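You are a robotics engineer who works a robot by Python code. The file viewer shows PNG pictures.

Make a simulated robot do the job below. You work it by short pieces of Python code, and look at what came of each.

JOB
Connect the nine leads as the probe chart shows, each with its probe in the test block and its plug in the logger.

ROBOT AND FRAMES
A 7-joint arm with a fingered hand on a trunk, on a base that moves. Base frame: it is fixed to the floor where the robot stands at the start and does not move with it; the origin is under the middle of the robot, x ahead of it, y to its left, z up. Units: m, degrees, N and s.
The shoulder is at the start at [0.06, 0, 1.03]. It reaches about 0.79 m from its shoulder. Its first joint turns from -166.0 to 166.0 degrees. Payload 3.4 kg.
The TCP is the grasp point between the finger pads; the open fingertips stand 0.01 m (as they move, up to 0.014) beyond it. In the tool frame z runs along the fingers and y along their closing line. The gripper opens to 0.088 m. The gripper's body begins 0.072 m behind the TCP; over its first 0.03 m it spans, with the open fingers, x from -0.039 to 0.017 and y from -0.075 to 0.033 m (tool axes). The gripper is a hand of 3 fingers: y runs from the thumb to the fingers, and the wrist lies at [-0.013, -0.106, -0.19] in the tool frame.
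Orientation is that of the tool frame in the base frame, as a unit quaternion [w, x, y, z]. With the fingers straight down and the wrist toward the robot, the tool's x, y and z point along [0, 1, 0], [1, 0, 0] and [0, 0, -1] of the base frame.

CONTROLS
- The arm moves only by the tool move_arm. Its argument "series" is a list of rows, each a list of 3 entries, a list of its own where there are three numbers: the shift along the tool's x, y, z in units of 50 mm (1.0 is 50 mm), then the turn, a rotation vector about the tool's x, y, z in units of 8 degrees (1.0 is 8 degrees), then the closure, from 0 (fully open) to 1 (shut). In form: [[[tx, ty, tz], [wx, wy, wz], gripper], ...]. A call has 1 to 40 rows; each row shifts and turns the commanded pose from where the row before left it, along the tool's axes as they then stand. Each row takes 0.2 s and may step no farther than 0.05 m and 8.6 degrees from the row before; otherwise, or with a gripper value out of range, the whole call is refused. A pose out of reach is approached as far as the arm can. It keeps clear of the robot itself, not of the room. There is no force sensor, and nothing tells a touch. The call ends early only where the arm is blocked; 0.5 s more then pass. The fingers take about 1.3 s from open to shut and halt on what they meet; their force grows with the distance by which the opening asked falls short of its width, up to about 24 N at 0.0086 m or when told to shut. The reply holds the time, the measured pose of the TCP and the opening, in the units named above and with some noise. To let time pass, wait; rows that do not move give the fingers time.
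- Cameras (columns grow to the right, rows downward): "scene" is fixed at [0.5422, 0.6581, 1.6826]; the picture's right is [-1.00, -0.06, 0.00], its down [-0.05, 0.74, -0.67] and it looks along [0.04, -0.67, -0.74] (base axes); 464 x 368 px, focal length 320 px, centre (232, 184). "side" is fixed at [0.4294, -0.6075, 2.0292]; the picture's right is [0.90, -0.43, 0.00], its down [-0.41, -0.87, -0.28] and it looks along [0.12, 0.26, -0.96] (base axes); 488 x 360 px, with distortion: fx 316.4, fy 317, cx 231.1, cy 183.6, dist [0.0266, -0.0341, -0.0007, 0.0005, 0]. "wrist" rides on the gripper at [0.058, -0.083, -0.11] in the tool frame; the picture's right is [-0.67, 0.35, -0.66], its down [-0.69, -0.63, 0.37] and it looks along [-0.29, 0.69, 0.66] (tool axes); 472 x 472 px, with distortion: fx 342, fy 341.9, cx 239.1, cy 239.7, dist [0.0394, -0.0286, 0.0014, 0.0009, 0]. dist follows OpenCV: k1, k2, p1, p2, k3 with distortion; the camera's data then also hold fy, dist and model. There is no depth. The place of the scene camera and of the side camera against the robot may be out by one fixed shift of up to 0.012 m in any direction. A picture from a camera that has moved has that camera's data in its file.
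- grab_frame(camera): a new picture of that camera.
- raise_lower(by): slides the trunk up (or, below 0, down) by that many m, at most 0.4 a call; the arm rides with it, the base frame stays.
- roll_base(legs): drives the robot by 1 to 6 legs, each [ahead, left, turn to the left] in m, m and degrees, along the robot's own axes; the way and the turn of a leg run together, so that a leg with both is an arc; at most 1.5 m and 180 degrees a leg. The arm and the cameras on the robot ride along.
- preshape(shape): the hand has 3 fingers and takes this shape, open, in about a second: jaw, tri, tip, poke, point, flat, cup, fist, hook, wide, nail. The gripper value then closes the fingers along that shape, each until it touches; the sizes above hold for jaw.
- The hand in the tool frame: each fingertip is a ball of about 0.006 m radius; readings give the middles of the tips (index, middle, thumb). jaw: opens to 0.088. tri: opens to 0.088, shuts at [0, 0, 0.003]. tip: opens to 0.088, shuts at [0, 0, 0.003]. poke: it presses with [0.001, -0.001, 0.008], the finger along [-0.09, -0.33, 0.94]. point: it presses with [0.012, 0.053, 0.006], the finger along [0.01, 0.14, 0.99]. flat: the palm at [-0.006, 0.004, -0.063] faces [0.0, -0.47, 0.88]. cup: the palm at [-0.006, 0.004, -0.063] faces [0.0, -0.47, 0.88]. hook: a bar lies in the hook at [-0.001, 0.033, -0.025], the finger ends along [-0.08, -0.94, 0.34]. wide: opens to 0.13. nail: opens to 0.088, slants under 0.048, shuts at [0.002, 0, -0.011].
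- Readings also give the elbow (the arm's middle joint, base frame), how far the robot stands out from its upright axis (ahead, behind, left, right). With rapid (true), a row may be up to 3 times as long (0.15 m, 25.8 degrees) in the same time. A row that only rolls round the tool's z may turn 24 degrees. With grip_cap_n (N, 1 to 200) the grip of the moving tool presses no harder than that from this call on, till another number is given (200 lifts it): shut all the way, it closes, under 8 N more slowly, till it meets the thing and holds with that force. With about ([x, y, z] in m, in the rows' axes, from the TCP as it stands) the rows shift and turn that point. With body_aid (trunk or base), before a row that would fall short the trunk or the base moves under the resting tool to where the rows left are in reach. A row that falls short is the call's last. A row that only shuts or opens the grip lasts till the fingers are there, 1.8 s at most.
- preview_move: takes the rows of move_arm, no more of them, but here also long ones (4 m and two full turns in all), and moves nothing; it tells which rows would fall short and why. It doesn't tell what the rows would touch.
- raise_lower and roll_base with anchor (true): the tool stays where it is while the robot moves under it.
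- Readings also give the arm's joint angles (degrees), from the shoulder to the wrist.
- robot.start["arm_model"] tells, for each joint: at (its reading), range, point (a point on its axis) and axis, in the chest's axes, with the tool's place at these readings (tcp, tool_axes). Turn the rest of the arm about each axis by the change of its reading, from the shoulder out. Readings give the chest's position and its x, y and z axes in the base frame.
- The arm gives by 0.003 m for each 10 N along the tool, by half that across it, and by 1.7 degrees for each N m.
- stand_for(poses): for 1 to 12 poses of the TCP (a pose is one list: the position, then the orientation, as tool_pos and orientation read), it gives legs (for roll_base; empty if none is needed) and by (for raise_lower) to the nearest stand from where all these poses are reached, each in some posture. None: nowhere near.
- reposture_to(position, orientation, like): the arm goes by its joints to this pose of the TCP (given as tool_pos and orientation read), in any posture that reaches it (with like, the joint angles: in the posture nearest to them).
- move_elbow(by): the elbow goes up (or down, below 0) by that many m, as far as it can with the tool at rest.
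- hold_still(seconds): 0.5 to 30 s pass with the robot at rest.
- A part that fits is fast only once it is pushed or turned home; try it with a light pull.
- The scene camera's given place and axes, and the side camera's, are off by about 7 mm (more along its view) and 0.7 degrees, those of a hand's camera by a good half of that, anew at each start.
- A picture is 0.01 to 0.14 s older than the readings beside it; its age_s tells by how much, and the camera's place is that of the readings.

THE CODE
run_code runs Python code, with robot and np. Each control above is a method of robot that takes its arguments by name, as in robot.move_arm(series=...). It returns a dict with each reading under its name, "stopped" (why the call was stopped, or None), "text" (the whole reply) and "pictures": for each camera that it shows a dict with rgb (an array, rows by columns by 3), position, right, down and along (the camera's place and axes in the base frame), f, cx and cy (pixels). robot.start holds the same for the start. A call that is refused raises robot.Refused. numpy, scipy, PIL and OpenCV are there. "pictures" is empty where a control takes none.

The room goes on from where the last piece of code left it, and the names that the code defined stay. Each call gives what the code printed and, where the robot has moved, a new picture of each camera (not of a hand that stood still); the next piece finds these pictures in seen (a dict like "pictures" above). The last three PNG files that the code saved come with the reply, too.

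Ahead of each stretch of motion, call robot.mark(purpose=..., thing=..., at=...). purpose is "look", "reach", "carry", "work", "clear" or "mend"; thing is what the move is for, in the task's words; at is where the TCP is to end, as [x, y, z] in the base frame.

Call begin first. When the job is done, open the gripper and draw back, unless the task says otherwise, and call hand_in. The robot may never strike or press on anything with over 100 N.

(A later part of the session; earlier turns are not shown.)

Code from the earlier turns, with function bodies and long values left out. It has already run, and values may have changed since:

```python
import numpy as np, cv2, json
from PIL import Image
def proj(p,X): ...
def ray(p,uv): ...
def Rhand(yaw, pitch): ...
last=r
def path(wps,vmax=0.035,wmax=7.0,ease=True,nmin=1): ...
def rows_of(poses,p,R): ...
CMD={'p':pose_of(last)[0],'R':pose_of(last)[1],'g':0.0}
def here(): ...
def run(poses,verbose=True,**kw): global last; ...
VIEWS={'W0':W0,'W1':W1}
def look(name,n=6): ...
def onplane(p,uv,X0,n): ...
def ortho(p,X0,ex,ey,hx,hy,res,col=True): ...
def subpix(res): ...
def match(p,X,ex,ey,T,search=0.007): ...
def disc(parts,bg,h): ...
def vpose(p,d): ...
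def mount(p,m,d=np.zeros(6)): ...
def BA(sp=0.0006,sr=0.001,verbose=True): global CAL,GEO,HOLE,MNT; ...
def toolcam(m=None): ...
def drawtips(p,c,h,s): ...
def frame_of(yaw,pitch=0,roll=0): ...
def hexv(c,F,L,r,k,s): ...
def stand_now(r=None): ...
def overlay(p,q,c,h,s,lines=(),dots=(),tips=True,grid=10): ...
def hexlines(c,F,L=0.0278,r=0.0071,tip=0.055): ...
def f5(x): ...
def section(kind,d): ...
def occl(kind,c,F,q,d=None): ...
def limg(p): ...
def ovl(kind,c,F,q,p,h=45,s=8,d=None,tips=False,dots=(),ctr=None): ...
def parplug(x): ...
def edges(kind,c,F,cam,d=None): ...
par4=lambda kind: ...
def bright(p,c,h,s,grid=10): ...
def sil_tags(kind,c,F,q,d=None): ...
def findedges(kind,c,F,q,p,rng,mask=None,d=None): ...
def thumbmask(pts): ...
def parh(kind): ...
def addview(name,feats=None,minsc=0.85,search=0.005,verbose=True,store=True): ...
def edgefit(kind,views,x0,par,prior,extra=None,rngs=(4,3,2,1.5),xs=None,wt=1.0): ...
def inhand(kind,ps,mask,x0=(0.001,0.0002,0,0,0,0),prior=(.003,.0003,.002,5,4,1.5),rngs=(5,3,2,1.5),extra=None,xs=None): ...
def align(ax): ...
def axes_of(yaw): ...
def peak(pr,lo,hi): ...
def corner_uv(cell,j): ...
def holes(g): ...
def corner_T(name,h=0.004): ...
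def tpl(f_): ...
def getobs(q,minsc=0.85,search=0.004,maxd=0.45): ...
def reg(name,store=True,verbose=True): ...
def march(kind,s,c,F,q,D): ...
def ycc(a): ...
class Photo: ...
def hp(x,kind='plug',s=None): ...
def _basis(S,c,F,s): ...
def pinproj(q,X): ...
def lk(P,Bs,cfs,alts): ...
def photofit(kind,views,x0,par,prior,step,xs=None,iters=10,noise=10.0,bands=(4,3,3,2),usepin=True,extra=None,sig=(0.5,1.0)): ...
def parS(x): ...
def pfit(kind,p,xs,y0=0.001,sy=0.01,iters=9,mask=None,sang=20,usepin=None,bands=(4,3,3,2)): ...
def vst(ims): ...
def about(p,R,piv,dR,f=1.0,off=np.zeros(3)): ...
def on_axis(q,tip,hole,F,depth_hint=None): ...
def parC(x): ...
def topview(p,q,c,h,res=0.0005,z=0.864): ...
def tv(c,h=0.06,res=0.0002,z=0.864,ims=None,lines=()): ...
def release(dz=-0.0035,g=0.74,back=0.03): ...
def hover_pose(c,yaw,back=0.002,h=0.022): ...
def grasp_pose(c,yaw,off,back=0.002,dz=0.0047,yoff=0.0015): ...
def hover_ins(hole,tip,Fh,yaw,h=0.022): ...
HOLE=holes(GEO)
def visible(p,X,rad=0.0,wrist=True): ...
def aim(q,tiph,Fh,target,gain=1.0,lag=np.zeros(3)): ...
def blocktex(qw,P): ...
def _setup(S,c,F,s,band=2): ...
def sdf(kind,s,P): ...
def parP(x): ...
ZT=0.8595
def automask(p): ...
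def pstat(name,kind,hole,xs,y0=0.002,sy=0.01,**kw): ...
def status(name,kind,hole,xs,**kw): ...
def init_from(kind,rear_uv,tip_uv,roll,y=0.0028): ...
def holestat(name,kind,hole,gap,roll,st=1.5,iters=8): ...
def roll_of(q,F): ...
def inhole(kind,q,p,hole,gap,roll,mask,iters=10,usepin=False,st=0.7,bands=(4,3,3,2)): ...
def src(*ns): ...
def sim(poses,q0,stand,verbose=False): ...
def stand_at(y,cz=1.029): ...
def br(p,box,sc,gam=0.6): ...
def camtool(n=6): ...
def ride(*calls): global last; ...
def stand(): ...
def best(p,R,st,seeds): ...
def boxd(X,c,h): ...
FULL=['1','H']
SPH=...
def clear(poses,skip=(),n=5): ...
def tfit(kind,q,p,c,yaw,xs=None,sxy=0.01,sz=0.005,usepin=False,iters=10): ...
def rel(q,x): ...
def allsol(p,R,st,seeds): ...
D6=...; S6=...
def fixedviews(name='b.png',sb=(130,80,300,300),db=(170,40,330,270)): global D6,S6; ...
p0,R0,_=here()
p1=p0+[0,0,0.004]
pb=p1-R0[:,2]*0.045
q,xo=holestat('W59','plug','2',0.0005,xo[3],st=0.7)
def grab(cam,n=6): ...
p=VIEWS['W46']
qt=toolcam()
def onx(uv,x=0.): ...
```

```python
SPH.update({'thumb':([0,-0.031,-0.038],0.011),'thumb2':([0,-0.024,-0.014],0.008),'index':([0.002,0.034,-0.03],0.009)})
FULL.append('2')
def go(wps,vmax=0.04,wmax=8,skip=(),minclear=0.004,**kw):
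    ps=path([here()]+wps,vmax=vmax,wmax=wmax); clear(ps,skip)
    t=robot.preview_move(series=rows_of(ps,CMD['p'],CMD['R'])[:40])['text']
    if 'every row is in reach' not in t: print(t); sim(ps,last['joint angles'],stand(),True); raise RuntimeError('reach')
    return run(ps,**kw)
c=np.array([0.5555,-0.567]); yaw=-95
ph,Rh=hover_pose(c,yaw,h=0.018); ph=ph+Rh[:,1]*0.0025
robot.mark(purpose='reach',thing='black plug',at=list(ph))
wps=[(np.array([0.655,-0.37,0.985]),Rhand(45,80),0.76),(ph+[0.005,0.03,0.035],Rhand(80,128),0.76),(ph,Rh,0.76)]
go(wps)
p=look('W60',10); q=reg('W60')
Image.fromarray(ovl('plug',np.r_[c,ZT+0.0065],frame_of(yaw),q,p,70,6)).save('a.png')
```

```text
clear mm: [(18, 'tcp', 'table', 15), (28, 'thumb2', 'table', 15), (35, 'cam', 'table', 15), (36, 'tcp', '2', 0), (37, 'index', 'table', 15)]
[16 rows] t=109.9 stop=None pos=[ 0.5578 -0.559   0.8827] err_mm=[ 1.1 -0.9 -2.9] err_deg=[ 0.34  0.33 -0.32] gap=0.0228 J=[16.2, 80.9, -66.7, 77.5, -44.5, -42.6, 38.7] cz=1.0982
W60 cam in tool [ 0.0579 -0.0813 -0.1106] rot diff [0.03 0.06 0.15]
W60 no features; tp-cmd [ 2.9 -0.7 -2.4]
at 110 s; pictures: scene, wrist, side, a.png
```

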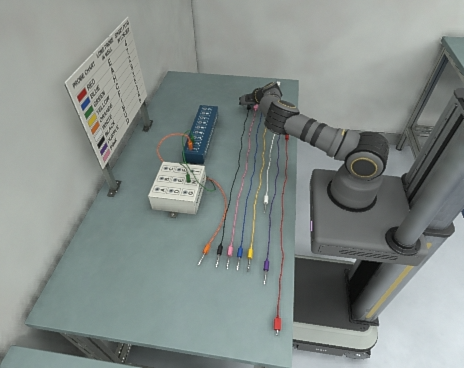

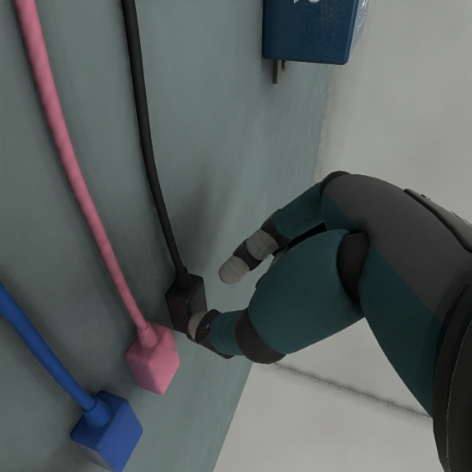

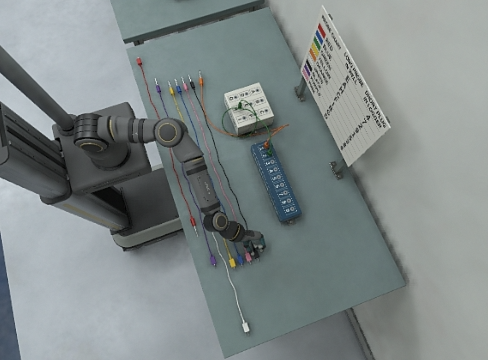

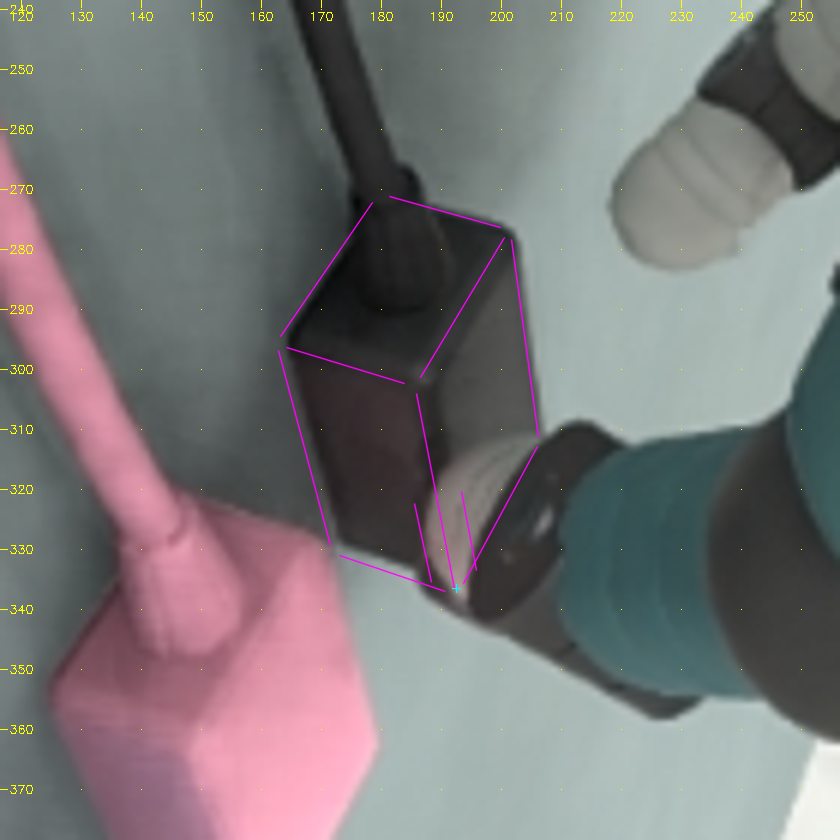

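```python
def fit_on_table(kind,q,p,c,yaw,sz=0.002):
    m=automask(p)
    x,sd,e,n=edgefit(kind,[(q,p,m)],[c[0],c[1],ZT+0.0065,yaw],par4(kind),[.004,.004,.001,5],rngs=(8,6,4,3,2,1.5)); print('edge',x.round(4),round(e,2),n,end='  ')
    return tfit(kind,q,p,c,yaw,xs=x,sz=sz)
xb,a=fit_on_table('plug',q,p,c,yaw)
xp,b=fit_on_table('plug',q,p,[0.5255,-0.5645],yaw)
xbl,b2=fit_on_table('plug',q,p,[0.4955,-0.5615],yaw)
Image.fromarray(vst([a,b,b2])).save('a.png')
rel(q,xb); rel(q,xp); rel(q,xbl); print(p['tips'])
```

```text
edge [  0.5569  -0.5685   0.8657 -94.149 ] 0.1 45  photo [  0.5561  -0.5672   0.8662 -95.3221] sd [0.0003 0.0005 0.0002 0.2735] rms 0.88
edge [  0.5262  -0.5645   0.8663 -94.7696] 0.08 92  photo [  0.5257  -0.5625   0.8669 -94.9393] sd [0.0001 0.0005 0.0002 0.1826] rms 1.17
edge [  0.4963  -0.5618   0.8661 -95.0766] 0.05 78  photo [  0.4964  -0.5616   0.8662 -95.3492] sd [0.     0.0003 0.0001 0.1167] rms 1.02
centre in F0 [  6.6  -2.6 -14.8]
centre in F0 [  4.8 -33.4 -14.2]
centre in F0 [  6.6 -62.7 -15.1]
[[ 0.0011  0.017   0.0033]
 [-0.007  -0.0029 -0.0391]
 [-0.0002 -0.0168  0.0015]]
at 110 s; pictures: a.png
```

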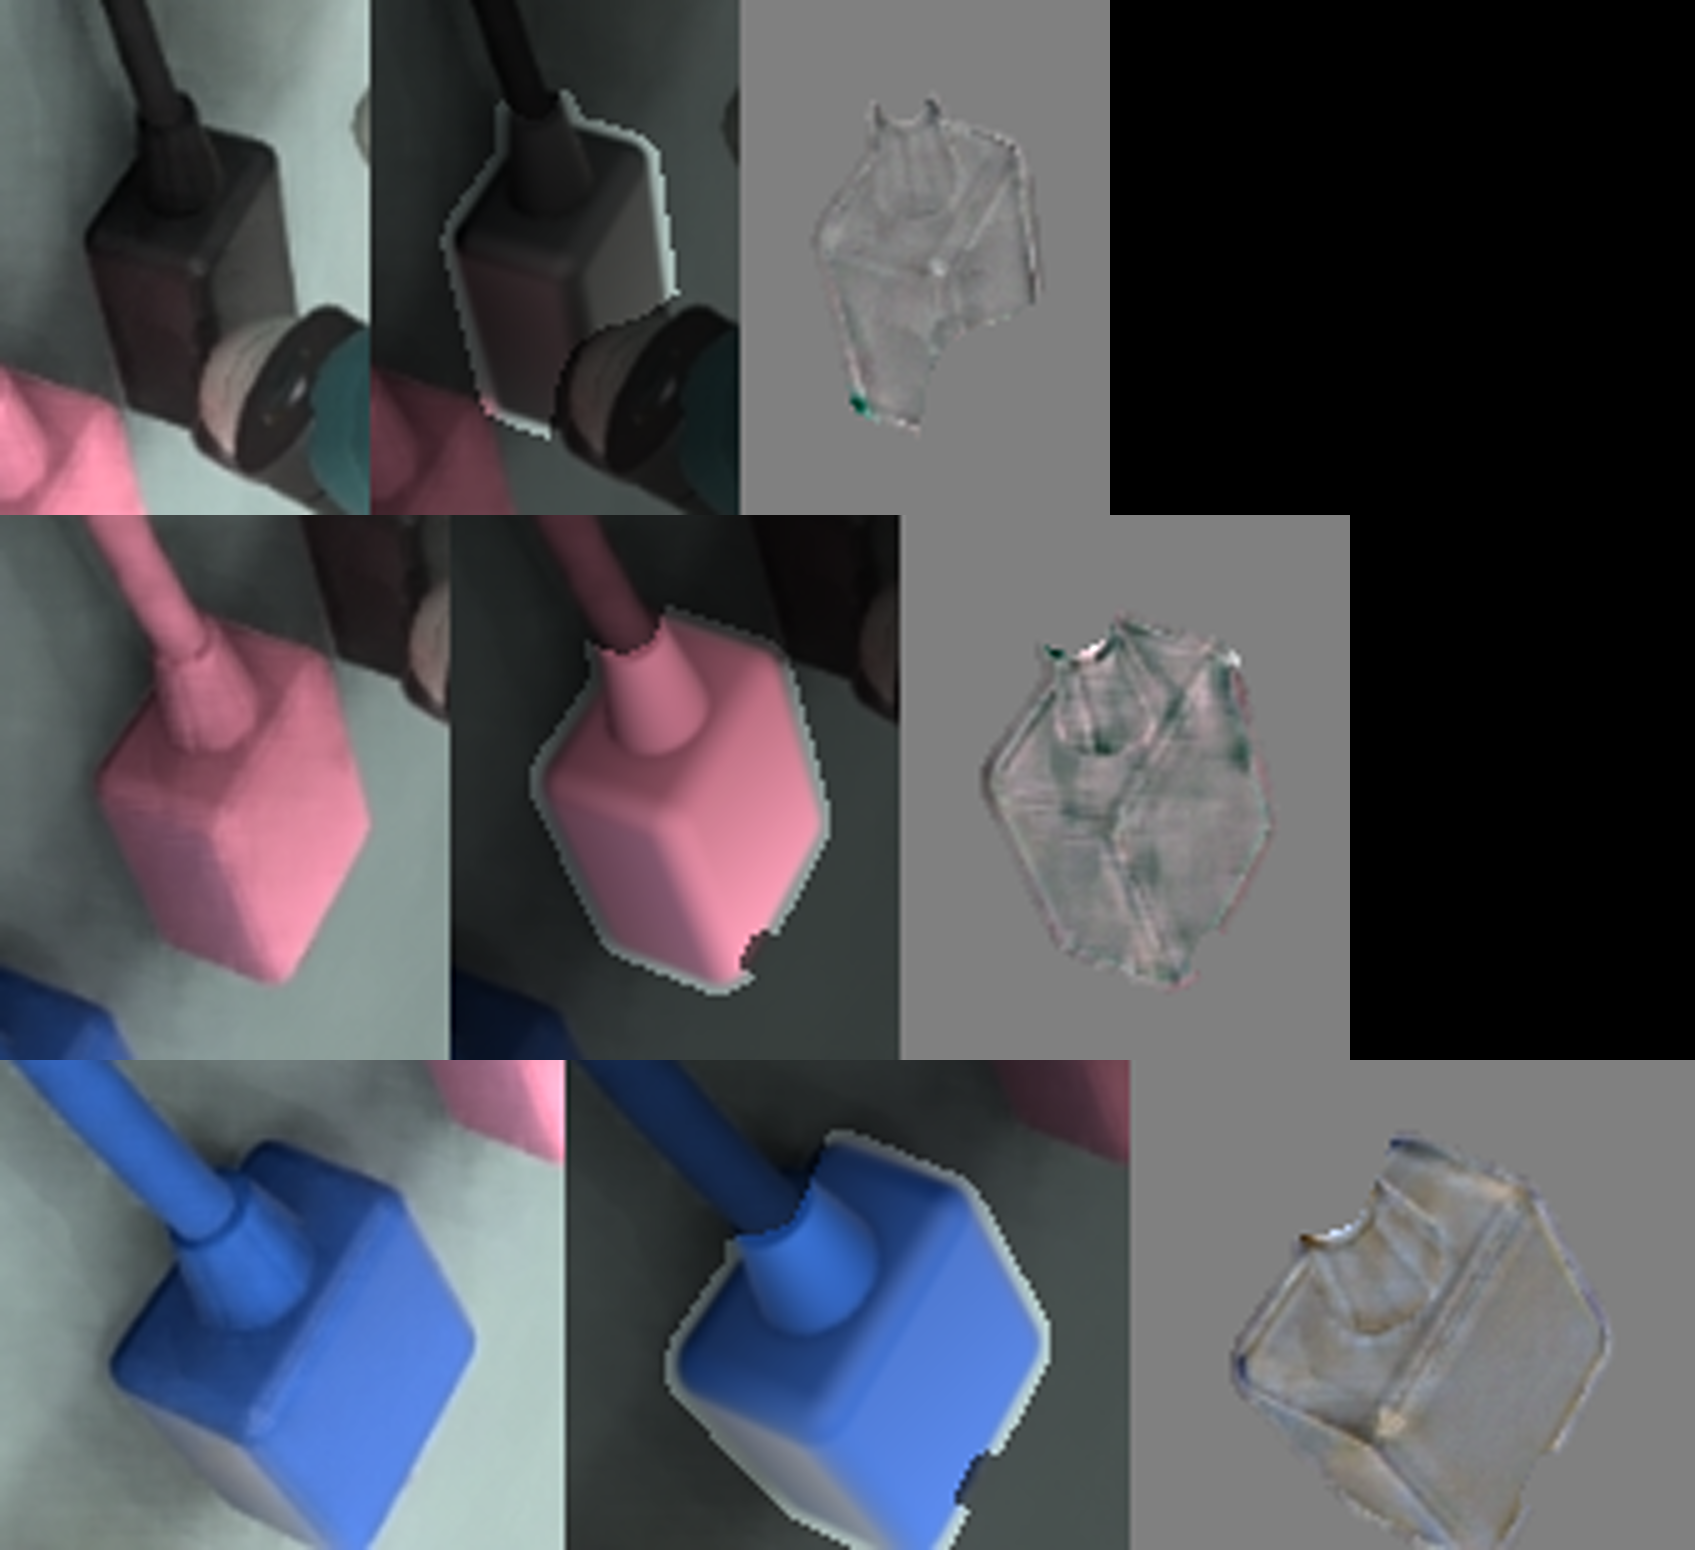

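```python
F=frame_of(yaw); p0,R0,_=here()
pA=p0+F[:,0]*0.0046-R0[:,1]*0.0002+[0,0,-0.0128]
robot.mark(purpose='reach',thing='black plug',at=list(pA))
run([(np.r_[pA[:2],p0[2]-0.004],R0,0.76),(pA,R0,0.76)])
p=look('W61',10); q=reg('W61')
d=q['tp']-CAL['W60']['tp']-(CMD['p']-p0)
xb2,a=tfit('plug',q,p,c,yaw,xs=xb+np.r_[d*[1,1,0.5],0],sz=0.003); rel(q,xb2)
xp2,b=tfit('plug',q,p,xbl[:2],yaw,xs=xbl+np.r_[d*[1,1,0.5],0],sz=0.003); rel(q,xp2)
Image.fromarray(vst([a,b,bright(p,(210,320),70,5)])).save('a.png')
```

```text
[2 rows] t=110.7 stop=None pos=[ 0.5568 -0.5627  0.8688] err_mm=[ 0.7 -0.  -4. ] err_deg=[ 0.34  0.33 -0.32] gap=0.0229 J=[17.6, 82.5, -65.8, 75.6, -43.1, -42.0, 37.7] cz=1.0982
W61 cam in tool [ 0.0574 -0.0818 -0.1105] rot diff [0.15 0.08 0.1 ]
W61 no features; tp-cmd [ 2.3  0.  -3.2]
photo [  0.557   -0.5655   0.866  -95.3655] sd [0.0008 0.0011 0.0004 0.6173] rms 0.84
centre in F0 [ 0.9 -1.1 -1.5]
photo [  0.4961  -0.5621   0.865  -95.1537] sd [0.0001 0.0003 0.0001 0.1946] rms 1.05
centre in F0 [  3.  -62.   -2.7]
at 111 s; pictures: scene, wrist, side, a.png
```

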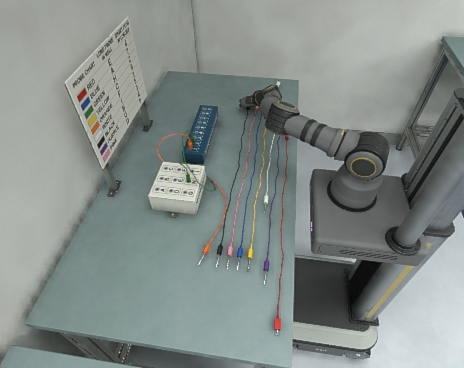

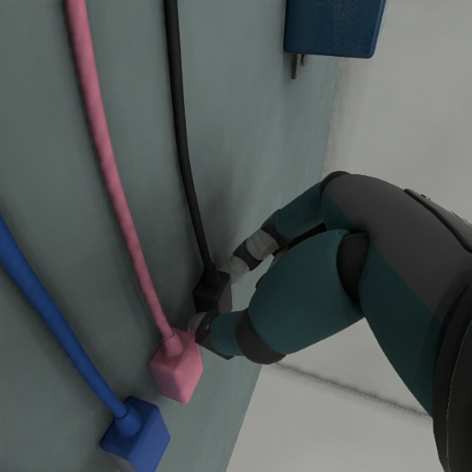

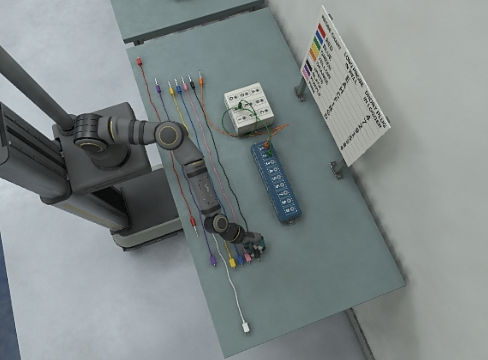

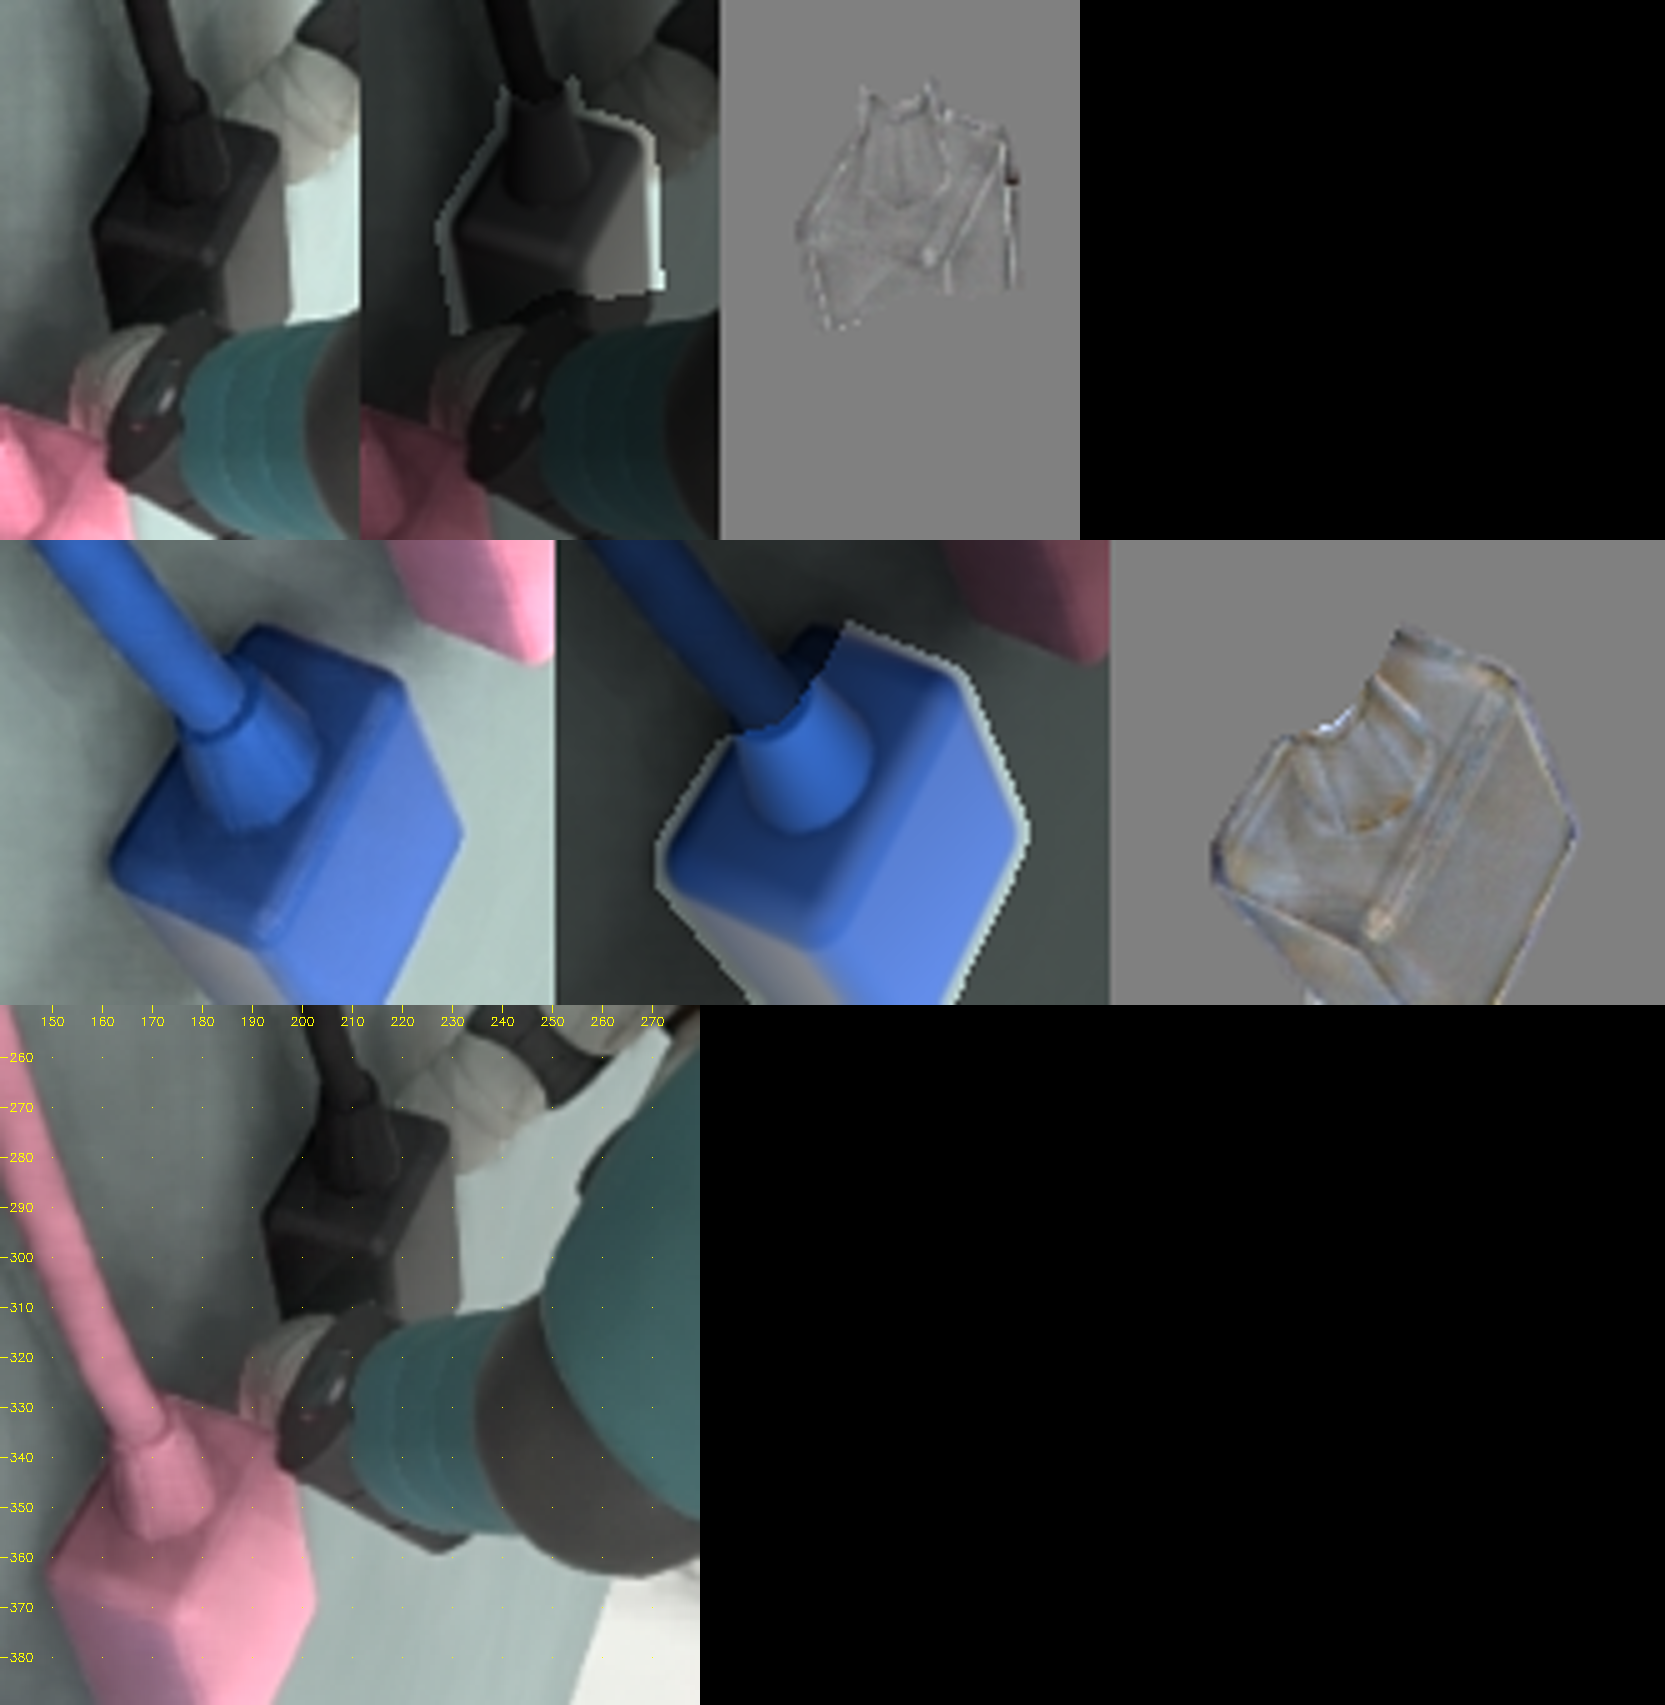

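```python
p0,R0,_=here(); sh=R0[:,1]*0.0032
run([(p0+sh,R0,0.76),(p0+sh+[0,0,-0.0038],R0,0.76)])
p0,R0,_=here()
run([(p0+[0,0,0.0008],R0,0.82),(p0+[0,0,0.0008],R0,1.0)],grip_cap_n=15)
robot.mark(purpose='carry',thing='black plug',at=list(HOLE['3']+[0,0,0.016]))
run([(p0+[0,0,0.009],R0,1),(p0+[0.001,0.004,0.024],R0,1),(p0+[0.003,0.012,0.042],R0,1)])
p=look('W62',10); q=reg('W62')
xh,ch,Fh,tip,P=pfit('plug',p,np.array([0.002,0.002,-0.001,0,0,2.]),y0=0.002)
Image.fromarray(vst([P.picture(*hp(xh,'plug'),5),ovl('plug',ch,Fh,toolcam(),p,60,6)])).save('a.png')
```

```text
[2 rows] t=111.7 stop=None pos=[ 0.5616 -0.5607  0.8694] err_mm=[2.3 2.3 0.4] err_deg=[ 0.23  0.23 -0.36] gap=0.0194 J=[17.6, 82.7, -65.5, 75.0, -43.0, -41.3, 37.8] cz=1.0982
[2 rows] t=113.1 stop=None pos=[ 0.5611 -0.5629  0.8691] err_mm=[ 1.8  0.1 -0.7] err_deg=[ 0.33 -0.03 -0.34] gap=0.0146 J=[17.8, 82.8, -65.5, 74.5, -43.2, -41.2, 38.1] cz=1.0982
[3 rows] t=114.3 stop=None pos=[ 0.5637 -0.5511  0.9104] err_mm=[ 1.4 -0.1 -0.6] err_deg=[ 0.31  0.3  -0.39] gap=0.0145 J=[13.7, 77.0, -68.2, 79.9, -49.2, -42.8, 41.7] cz=1.0975
W62 cam in tool [ 0.0579 -0.0807 -0.1095] rot diff [0.14 0.15 0.14]
W62 no features; tp-cmd [ 4.1 -0.6 -0.8]
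mm [ 2.8  1.7 -0.9] deg [-1.5 -1.2 -0.6] sd [0.4 0.4 0.2] [0.4 0.4 0.7] rms 0.91 tip [30.8  1.5 -0.3]
at 114 s; pictures: scene, wrist, side, a.png
```

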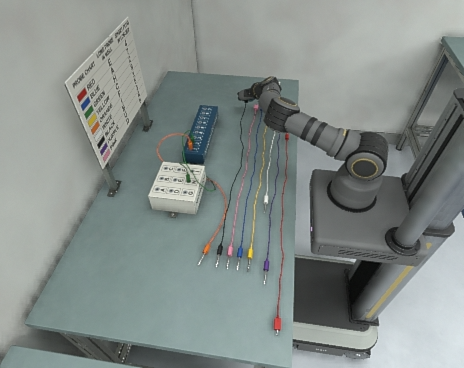

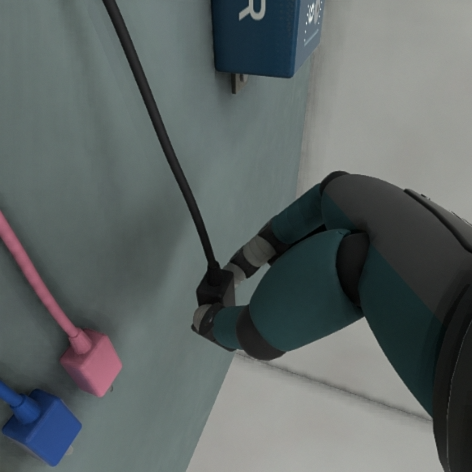

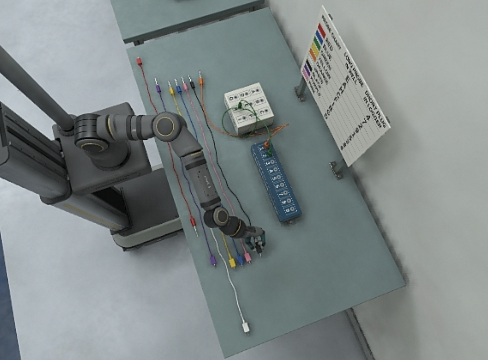

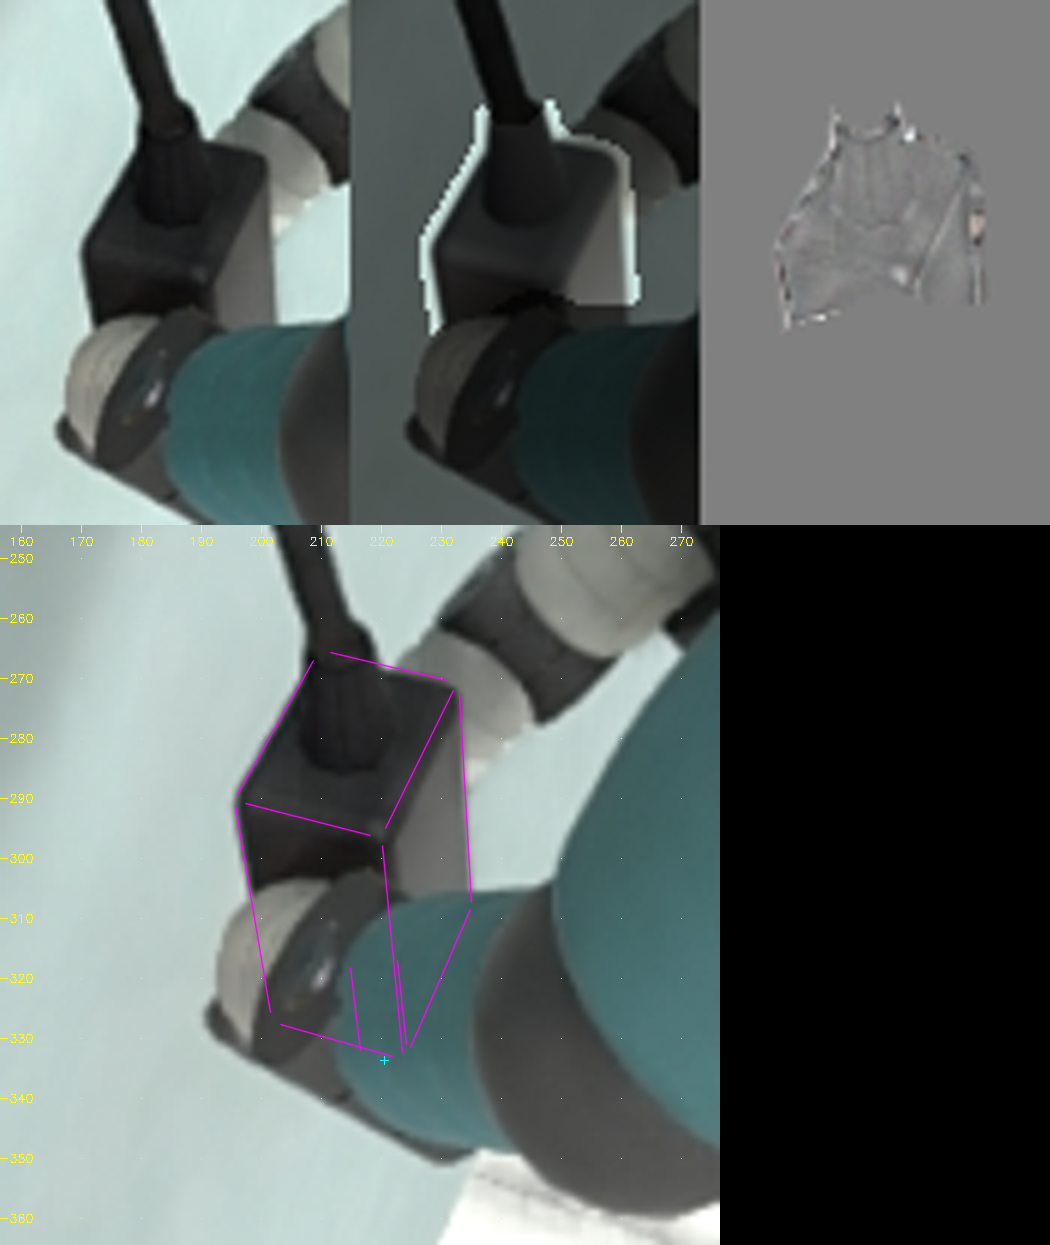

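```python
OFF=np.array([0.003,-0.0015,-0.002])
pi,Ri=hover_ins('3',tip,Fh,22,h=0.022)
go([(np.array([0.575,-0.48,0.975]),Rhand(70,100),1),(np.array([0.625,-0.375,1.01]),Rhand(38,58),1),(np.array([0.715,-0.305,0.995]),Rhand(24,46),1),(pi,Ri,1)],vmax=0.035,wmax=7.5)
q,xh,ch,Fh,tip=status('W63','plug','3',xh,y0=0.002,sy=0.001)
fixedviews()
```

```text
clear mm: [(20, 'thumb2', '2', 17), (21, 'tcp', '2', 17), (39, 'thumb', '2', 17), (42, 'thumb2', '1', 17), (48, 'mid2', '2', 17)]
[18 rows] t=119.2 stop=None pos=[ 0.754  -0.2886  0.962 ] err_mm=[ 2.3 -0.9 -3.4] err_deg=[ 0.17  0.59 -0.17] gap=0.0156 J=[-14.4, 57.1, -58.1, 97.4, -50.5, -37.2, 141.8] cz=1.0998
W63 cam in tool [ 0.0564 -0.0806 -0.1088] rot diff [ 0.2  -0.1   0.23]
 tp-cmd [ 3.7 -2.1 -4. ]
mm [ 2.6  1.4 -0.4] deg [-2.7 -5.5 -0.2] sd [0.4 0.4 0.2] [0.5 0.4 0.5] rms 0.98 tip [30.5  1.4  2.3]
  W63 tip-hole [-1.9 -1.4 20.3] axis [-0.071 -0.034 -0.997] sight line meets top at [  8.1 -10.1] thumb (array([-1,  4]), 0.96)
at 119 s; pictures: scene, wrist, side, a.png, b.png
```

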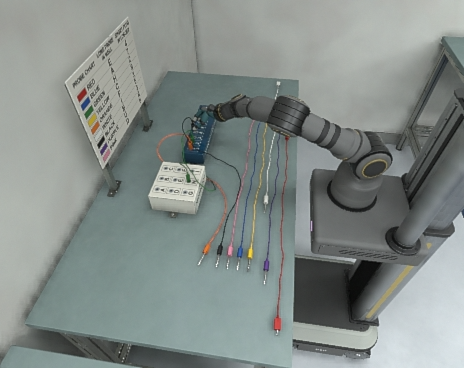

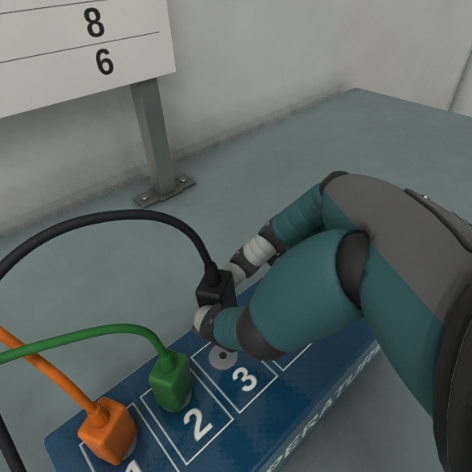

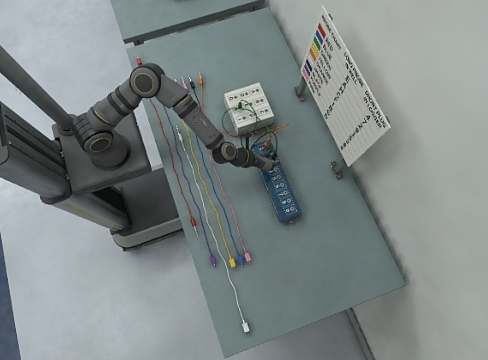

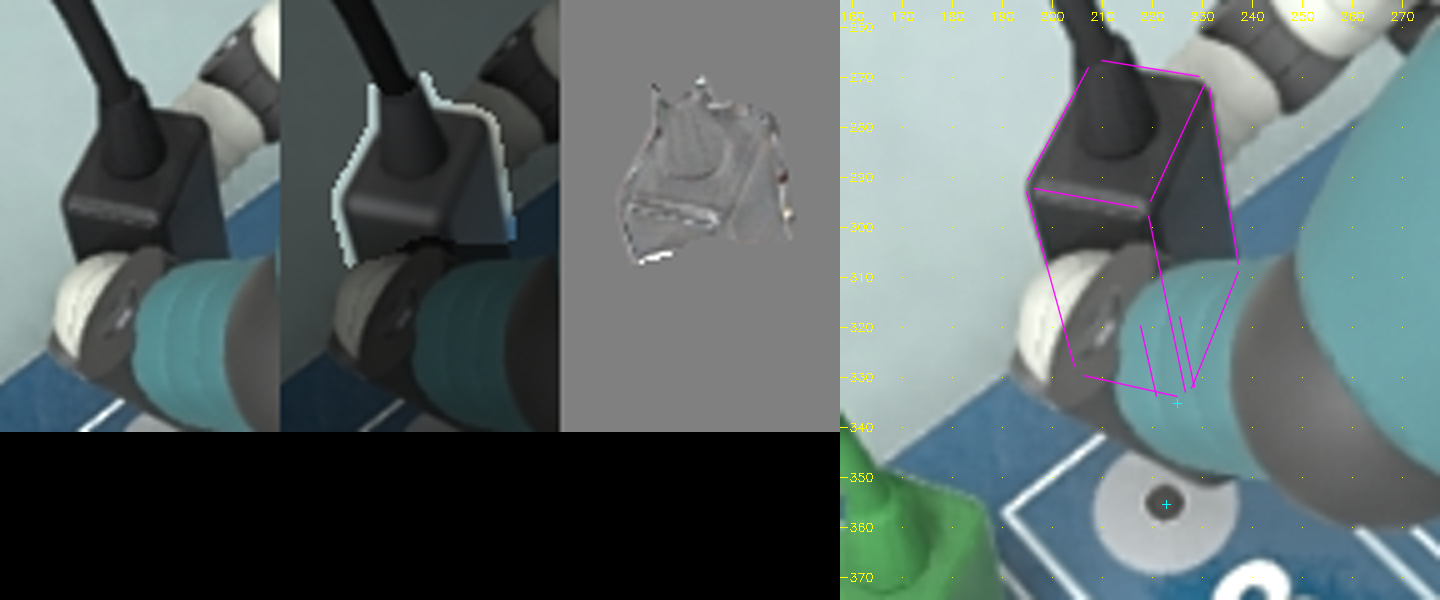

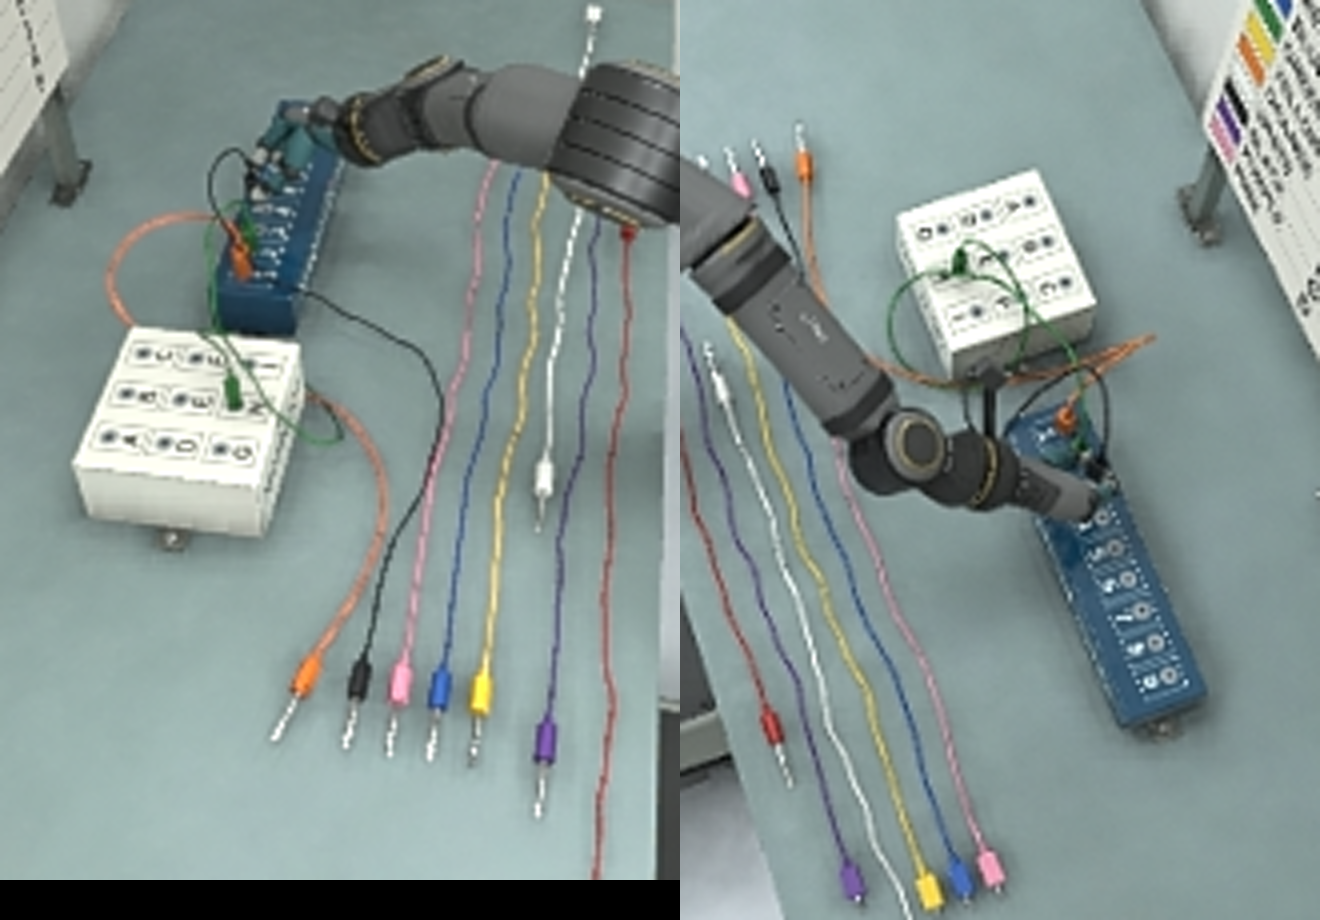

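```python
BIAS=np.array([-0.0007,0.0005,0])
def approach(name,kind,hole,h=0.0055,bias=None,y0=0.002,sy=0.001,rows=2):
    global q,xh,ch,Fh,tip
    pa,Ra=aim(q,tip,Fh,HOLE[hole]+(BIAS if bias is None else bias)+[0,0,h]); p0,R0,g=here()
    run(([(np.r_[pa[:2],(p0[2]+pa[2])/2],Ra,1)] if rows==2 else [])+[(pa,Ra,1)])
    q,xh,ch,Fh,tip=status(name,kind,hole,xh,y0=y0,sy=sy)
approach('W64','plug','3')
```

```text
[2 rows] t=120.0 stop=None pos=[ 0.7544 -0.2889  0.9478] err_mm=[ 3.8 -2.  -2.7] err_deg=[0.32 0.2  0.02] gap=0.0156 J=[-12.9, 59.7, -56.2, 98.7, -40.5, -41.8, 136.2] cz=1.0998
W64 cam in tool [ 0.0574 -0.0831 -0.1098] rot diff [0.23 0.09 0.04]
 tp-cmd [ 4.  -2.1 -3.2]
mm [ 2.6  1.3 -0.4] deg [-2.9 -5.7 -0.2] sd [0.4 0.3 0.2] [0.5 0.4 0.5] rms 1.0 tip [30.5  1.3  2.4]
  W64 tip-hole [-0.5  0.5  6.3] axis [ 0.002 -0.001 -1.   ] sight line meets top at [ 3.2 -2.1] thumb (array([-1,  4]), 0.96)
at 120 s; pictures: scene, wrist, side, a.png
```

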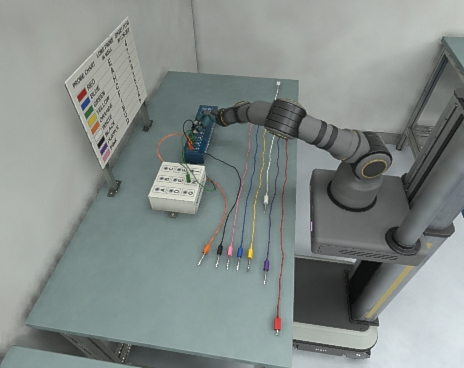

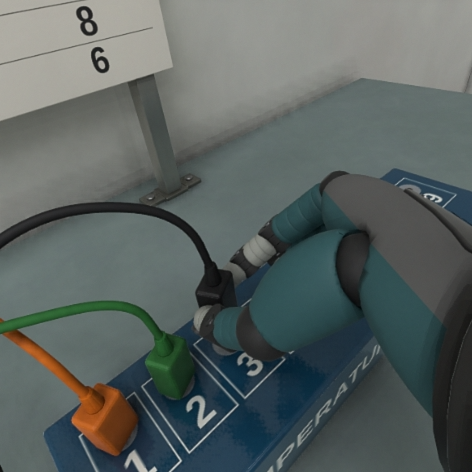

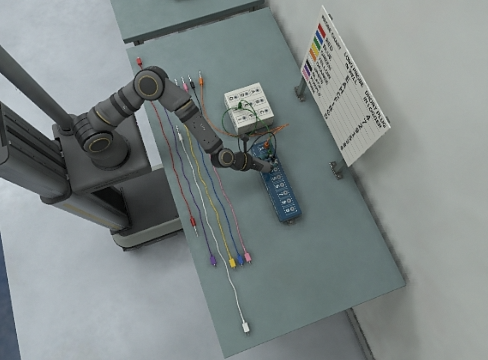

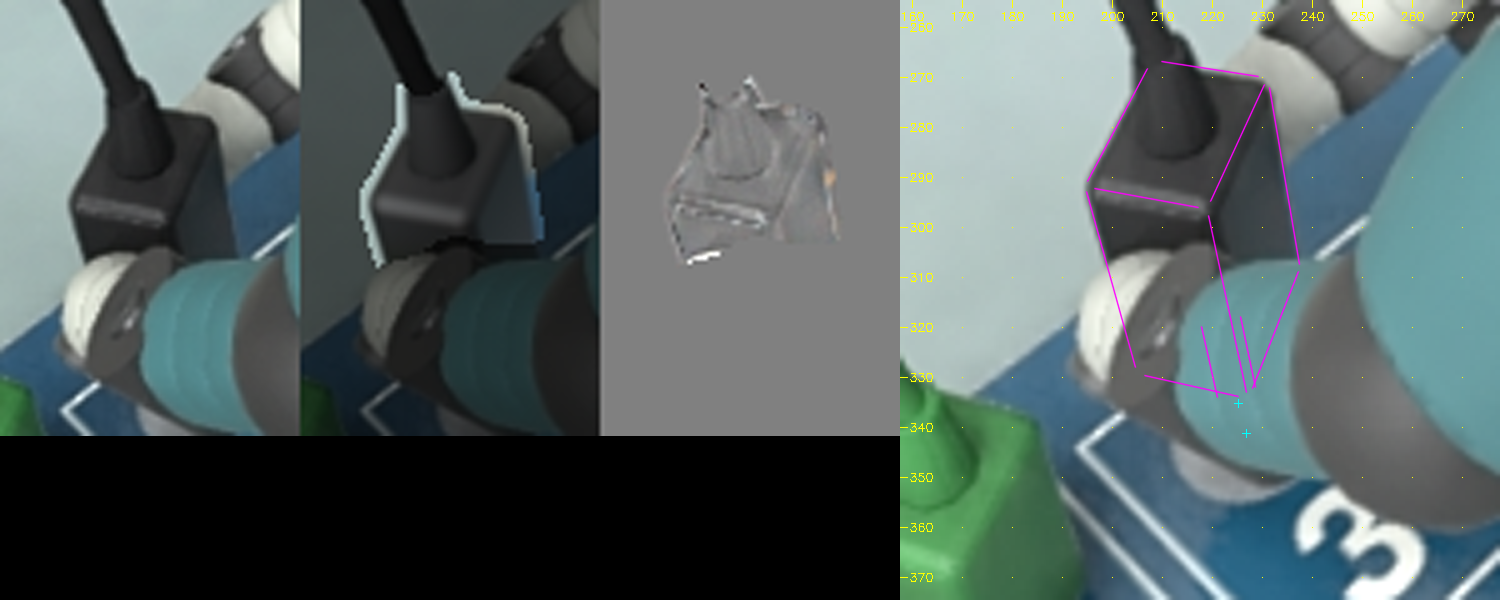

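```python
def enter(name,kind,hole,d,depth=0.0025,y0=0.002,sy=0.001):
    global q,xh,ch,Fh,tip
    h=(q['tp']+q['tR']@tip-HOLE[hole])[2]; p0,R0,_=here(); d=np.r_[d,0]
    run([(p0+d+[0,0,-0.003],R0,1),(p0+d+[0,0,-h-depth],R0,1)])
    q,xh,ch,Fh,tip=status(name,kind,hole,xh,y0=y0,sy=sy)
robot.mark(purpose='work',thing='black plug in socket 3',at=list(HOLE['3']+[0,0,0.016]))
enter('W65','plug','3',[-0.0006,0.0])
```

```text
[2 rows] t=121.0 stop=None pos=[ 0.7533 -0.2877  0.9392] err_mm=[ 3.3 -0.8 -2.5] err_deg=[ 0.26  0.18 -0.13] gap=0.0155 J=[-12.6, 60.7, -55.6, 98.6, -39.1, -42.0, 135.2] cz=1.0998
W65 cam in tool [ 0.059  -0.0818 -0.1093] rot diff [ 0.01 -0.11  0.01]
 tp-cmd [ 4.4 -1.8 -1.9]
mm [ 2.3  1.5 -0.8] deg [-1.2 -5.4 -1.4] sd [0.4 0.3 0.2] [0.5 0.4 0.5] rms 0.98 tip [30.2  0.8  1.9]
  W65 tip-hole [-0.4  1.5 -0.9] axis [-0.004  0.024 -1.   ] sight line meets top at [-0.9  1.9] thumb (array([-2,  2]), 0.95)
at 121 s; pictures: scene, wrist, side, a.png
```

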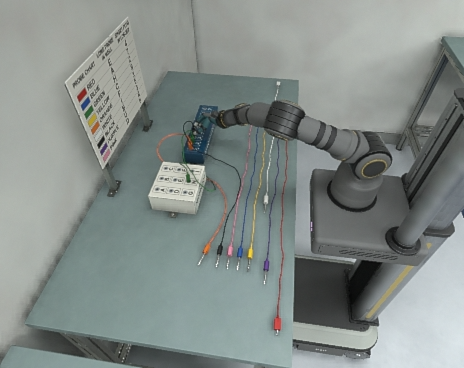

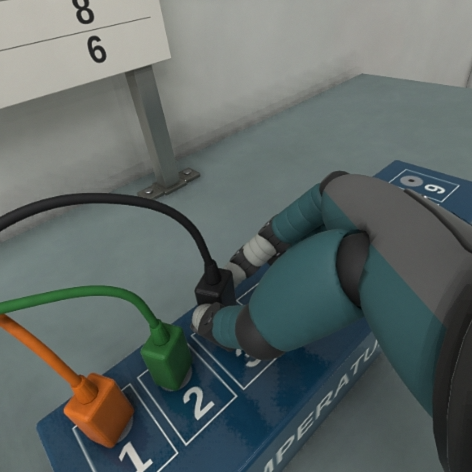

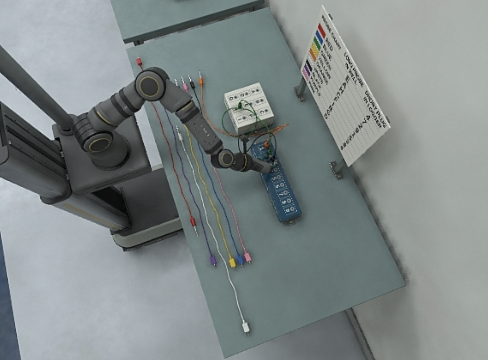

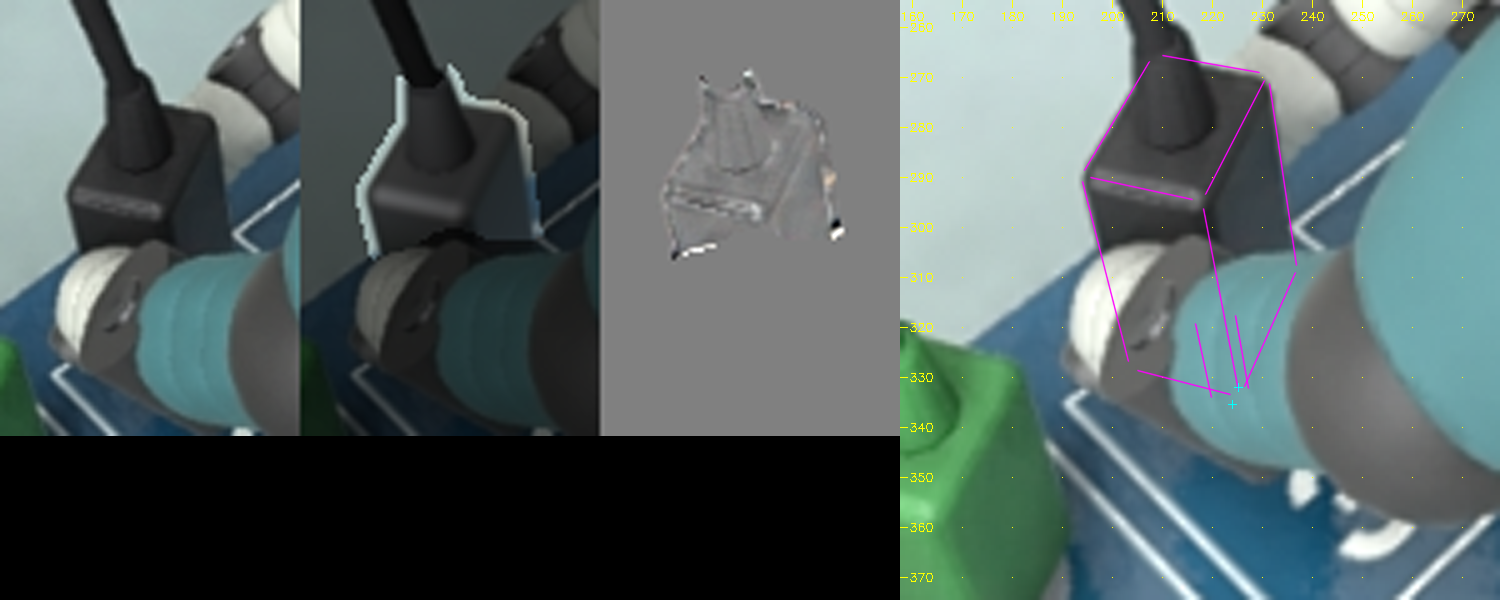

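```python
p0,R0,_=here()
run([(p0+[0,-0.0002,-0.003],R0,1),(p0+[0,-0.0002,-0.006],R0,1)])
q,xh,ch,Fh,tip=status('W66','plug','3',xh,y0=0.002,sy=0.001)
```

```text
[2 rows] t=122.0 stop=None pos=[ 0.7531 -0.289   0.9354] err_mm=[ 3.1 -1.9 -0.3] err_deg=[0.34 0.09 0.01] gap=0.0139 J=[-13.0, 62.3, -56.3, 98.3, -37.9, -42.8, 135.6] cz=1.1002
  dropped frames [0.6 0.6 0.6 1.1 0.7 2.4 0.7 1.  0.6 0.7]
W66 cam in tool [ 0.0592 -0.0846 -0.1098] rot diff [0.15 0.24 0.01]
 tp-cmd [ 4.2 -2.  -0.1]
mm [ 1.8  1.8 -1.4] deg [-1.3 -7.3 -0.8] sd [0.4 0.4 0.2] [0.5 0.4 0.5] rms 1.05 tip [29.6  1.5  2.1]
  W66 tip-hole [-0.6  0.3 -4.5] axis [-0.028 -0.001 -1.   ] sight line meets top at [-3.2  2.2] thumb (array([-3,  2]), 0.95)
at 122 s; pictures: scene, wrist, side, a.png
```

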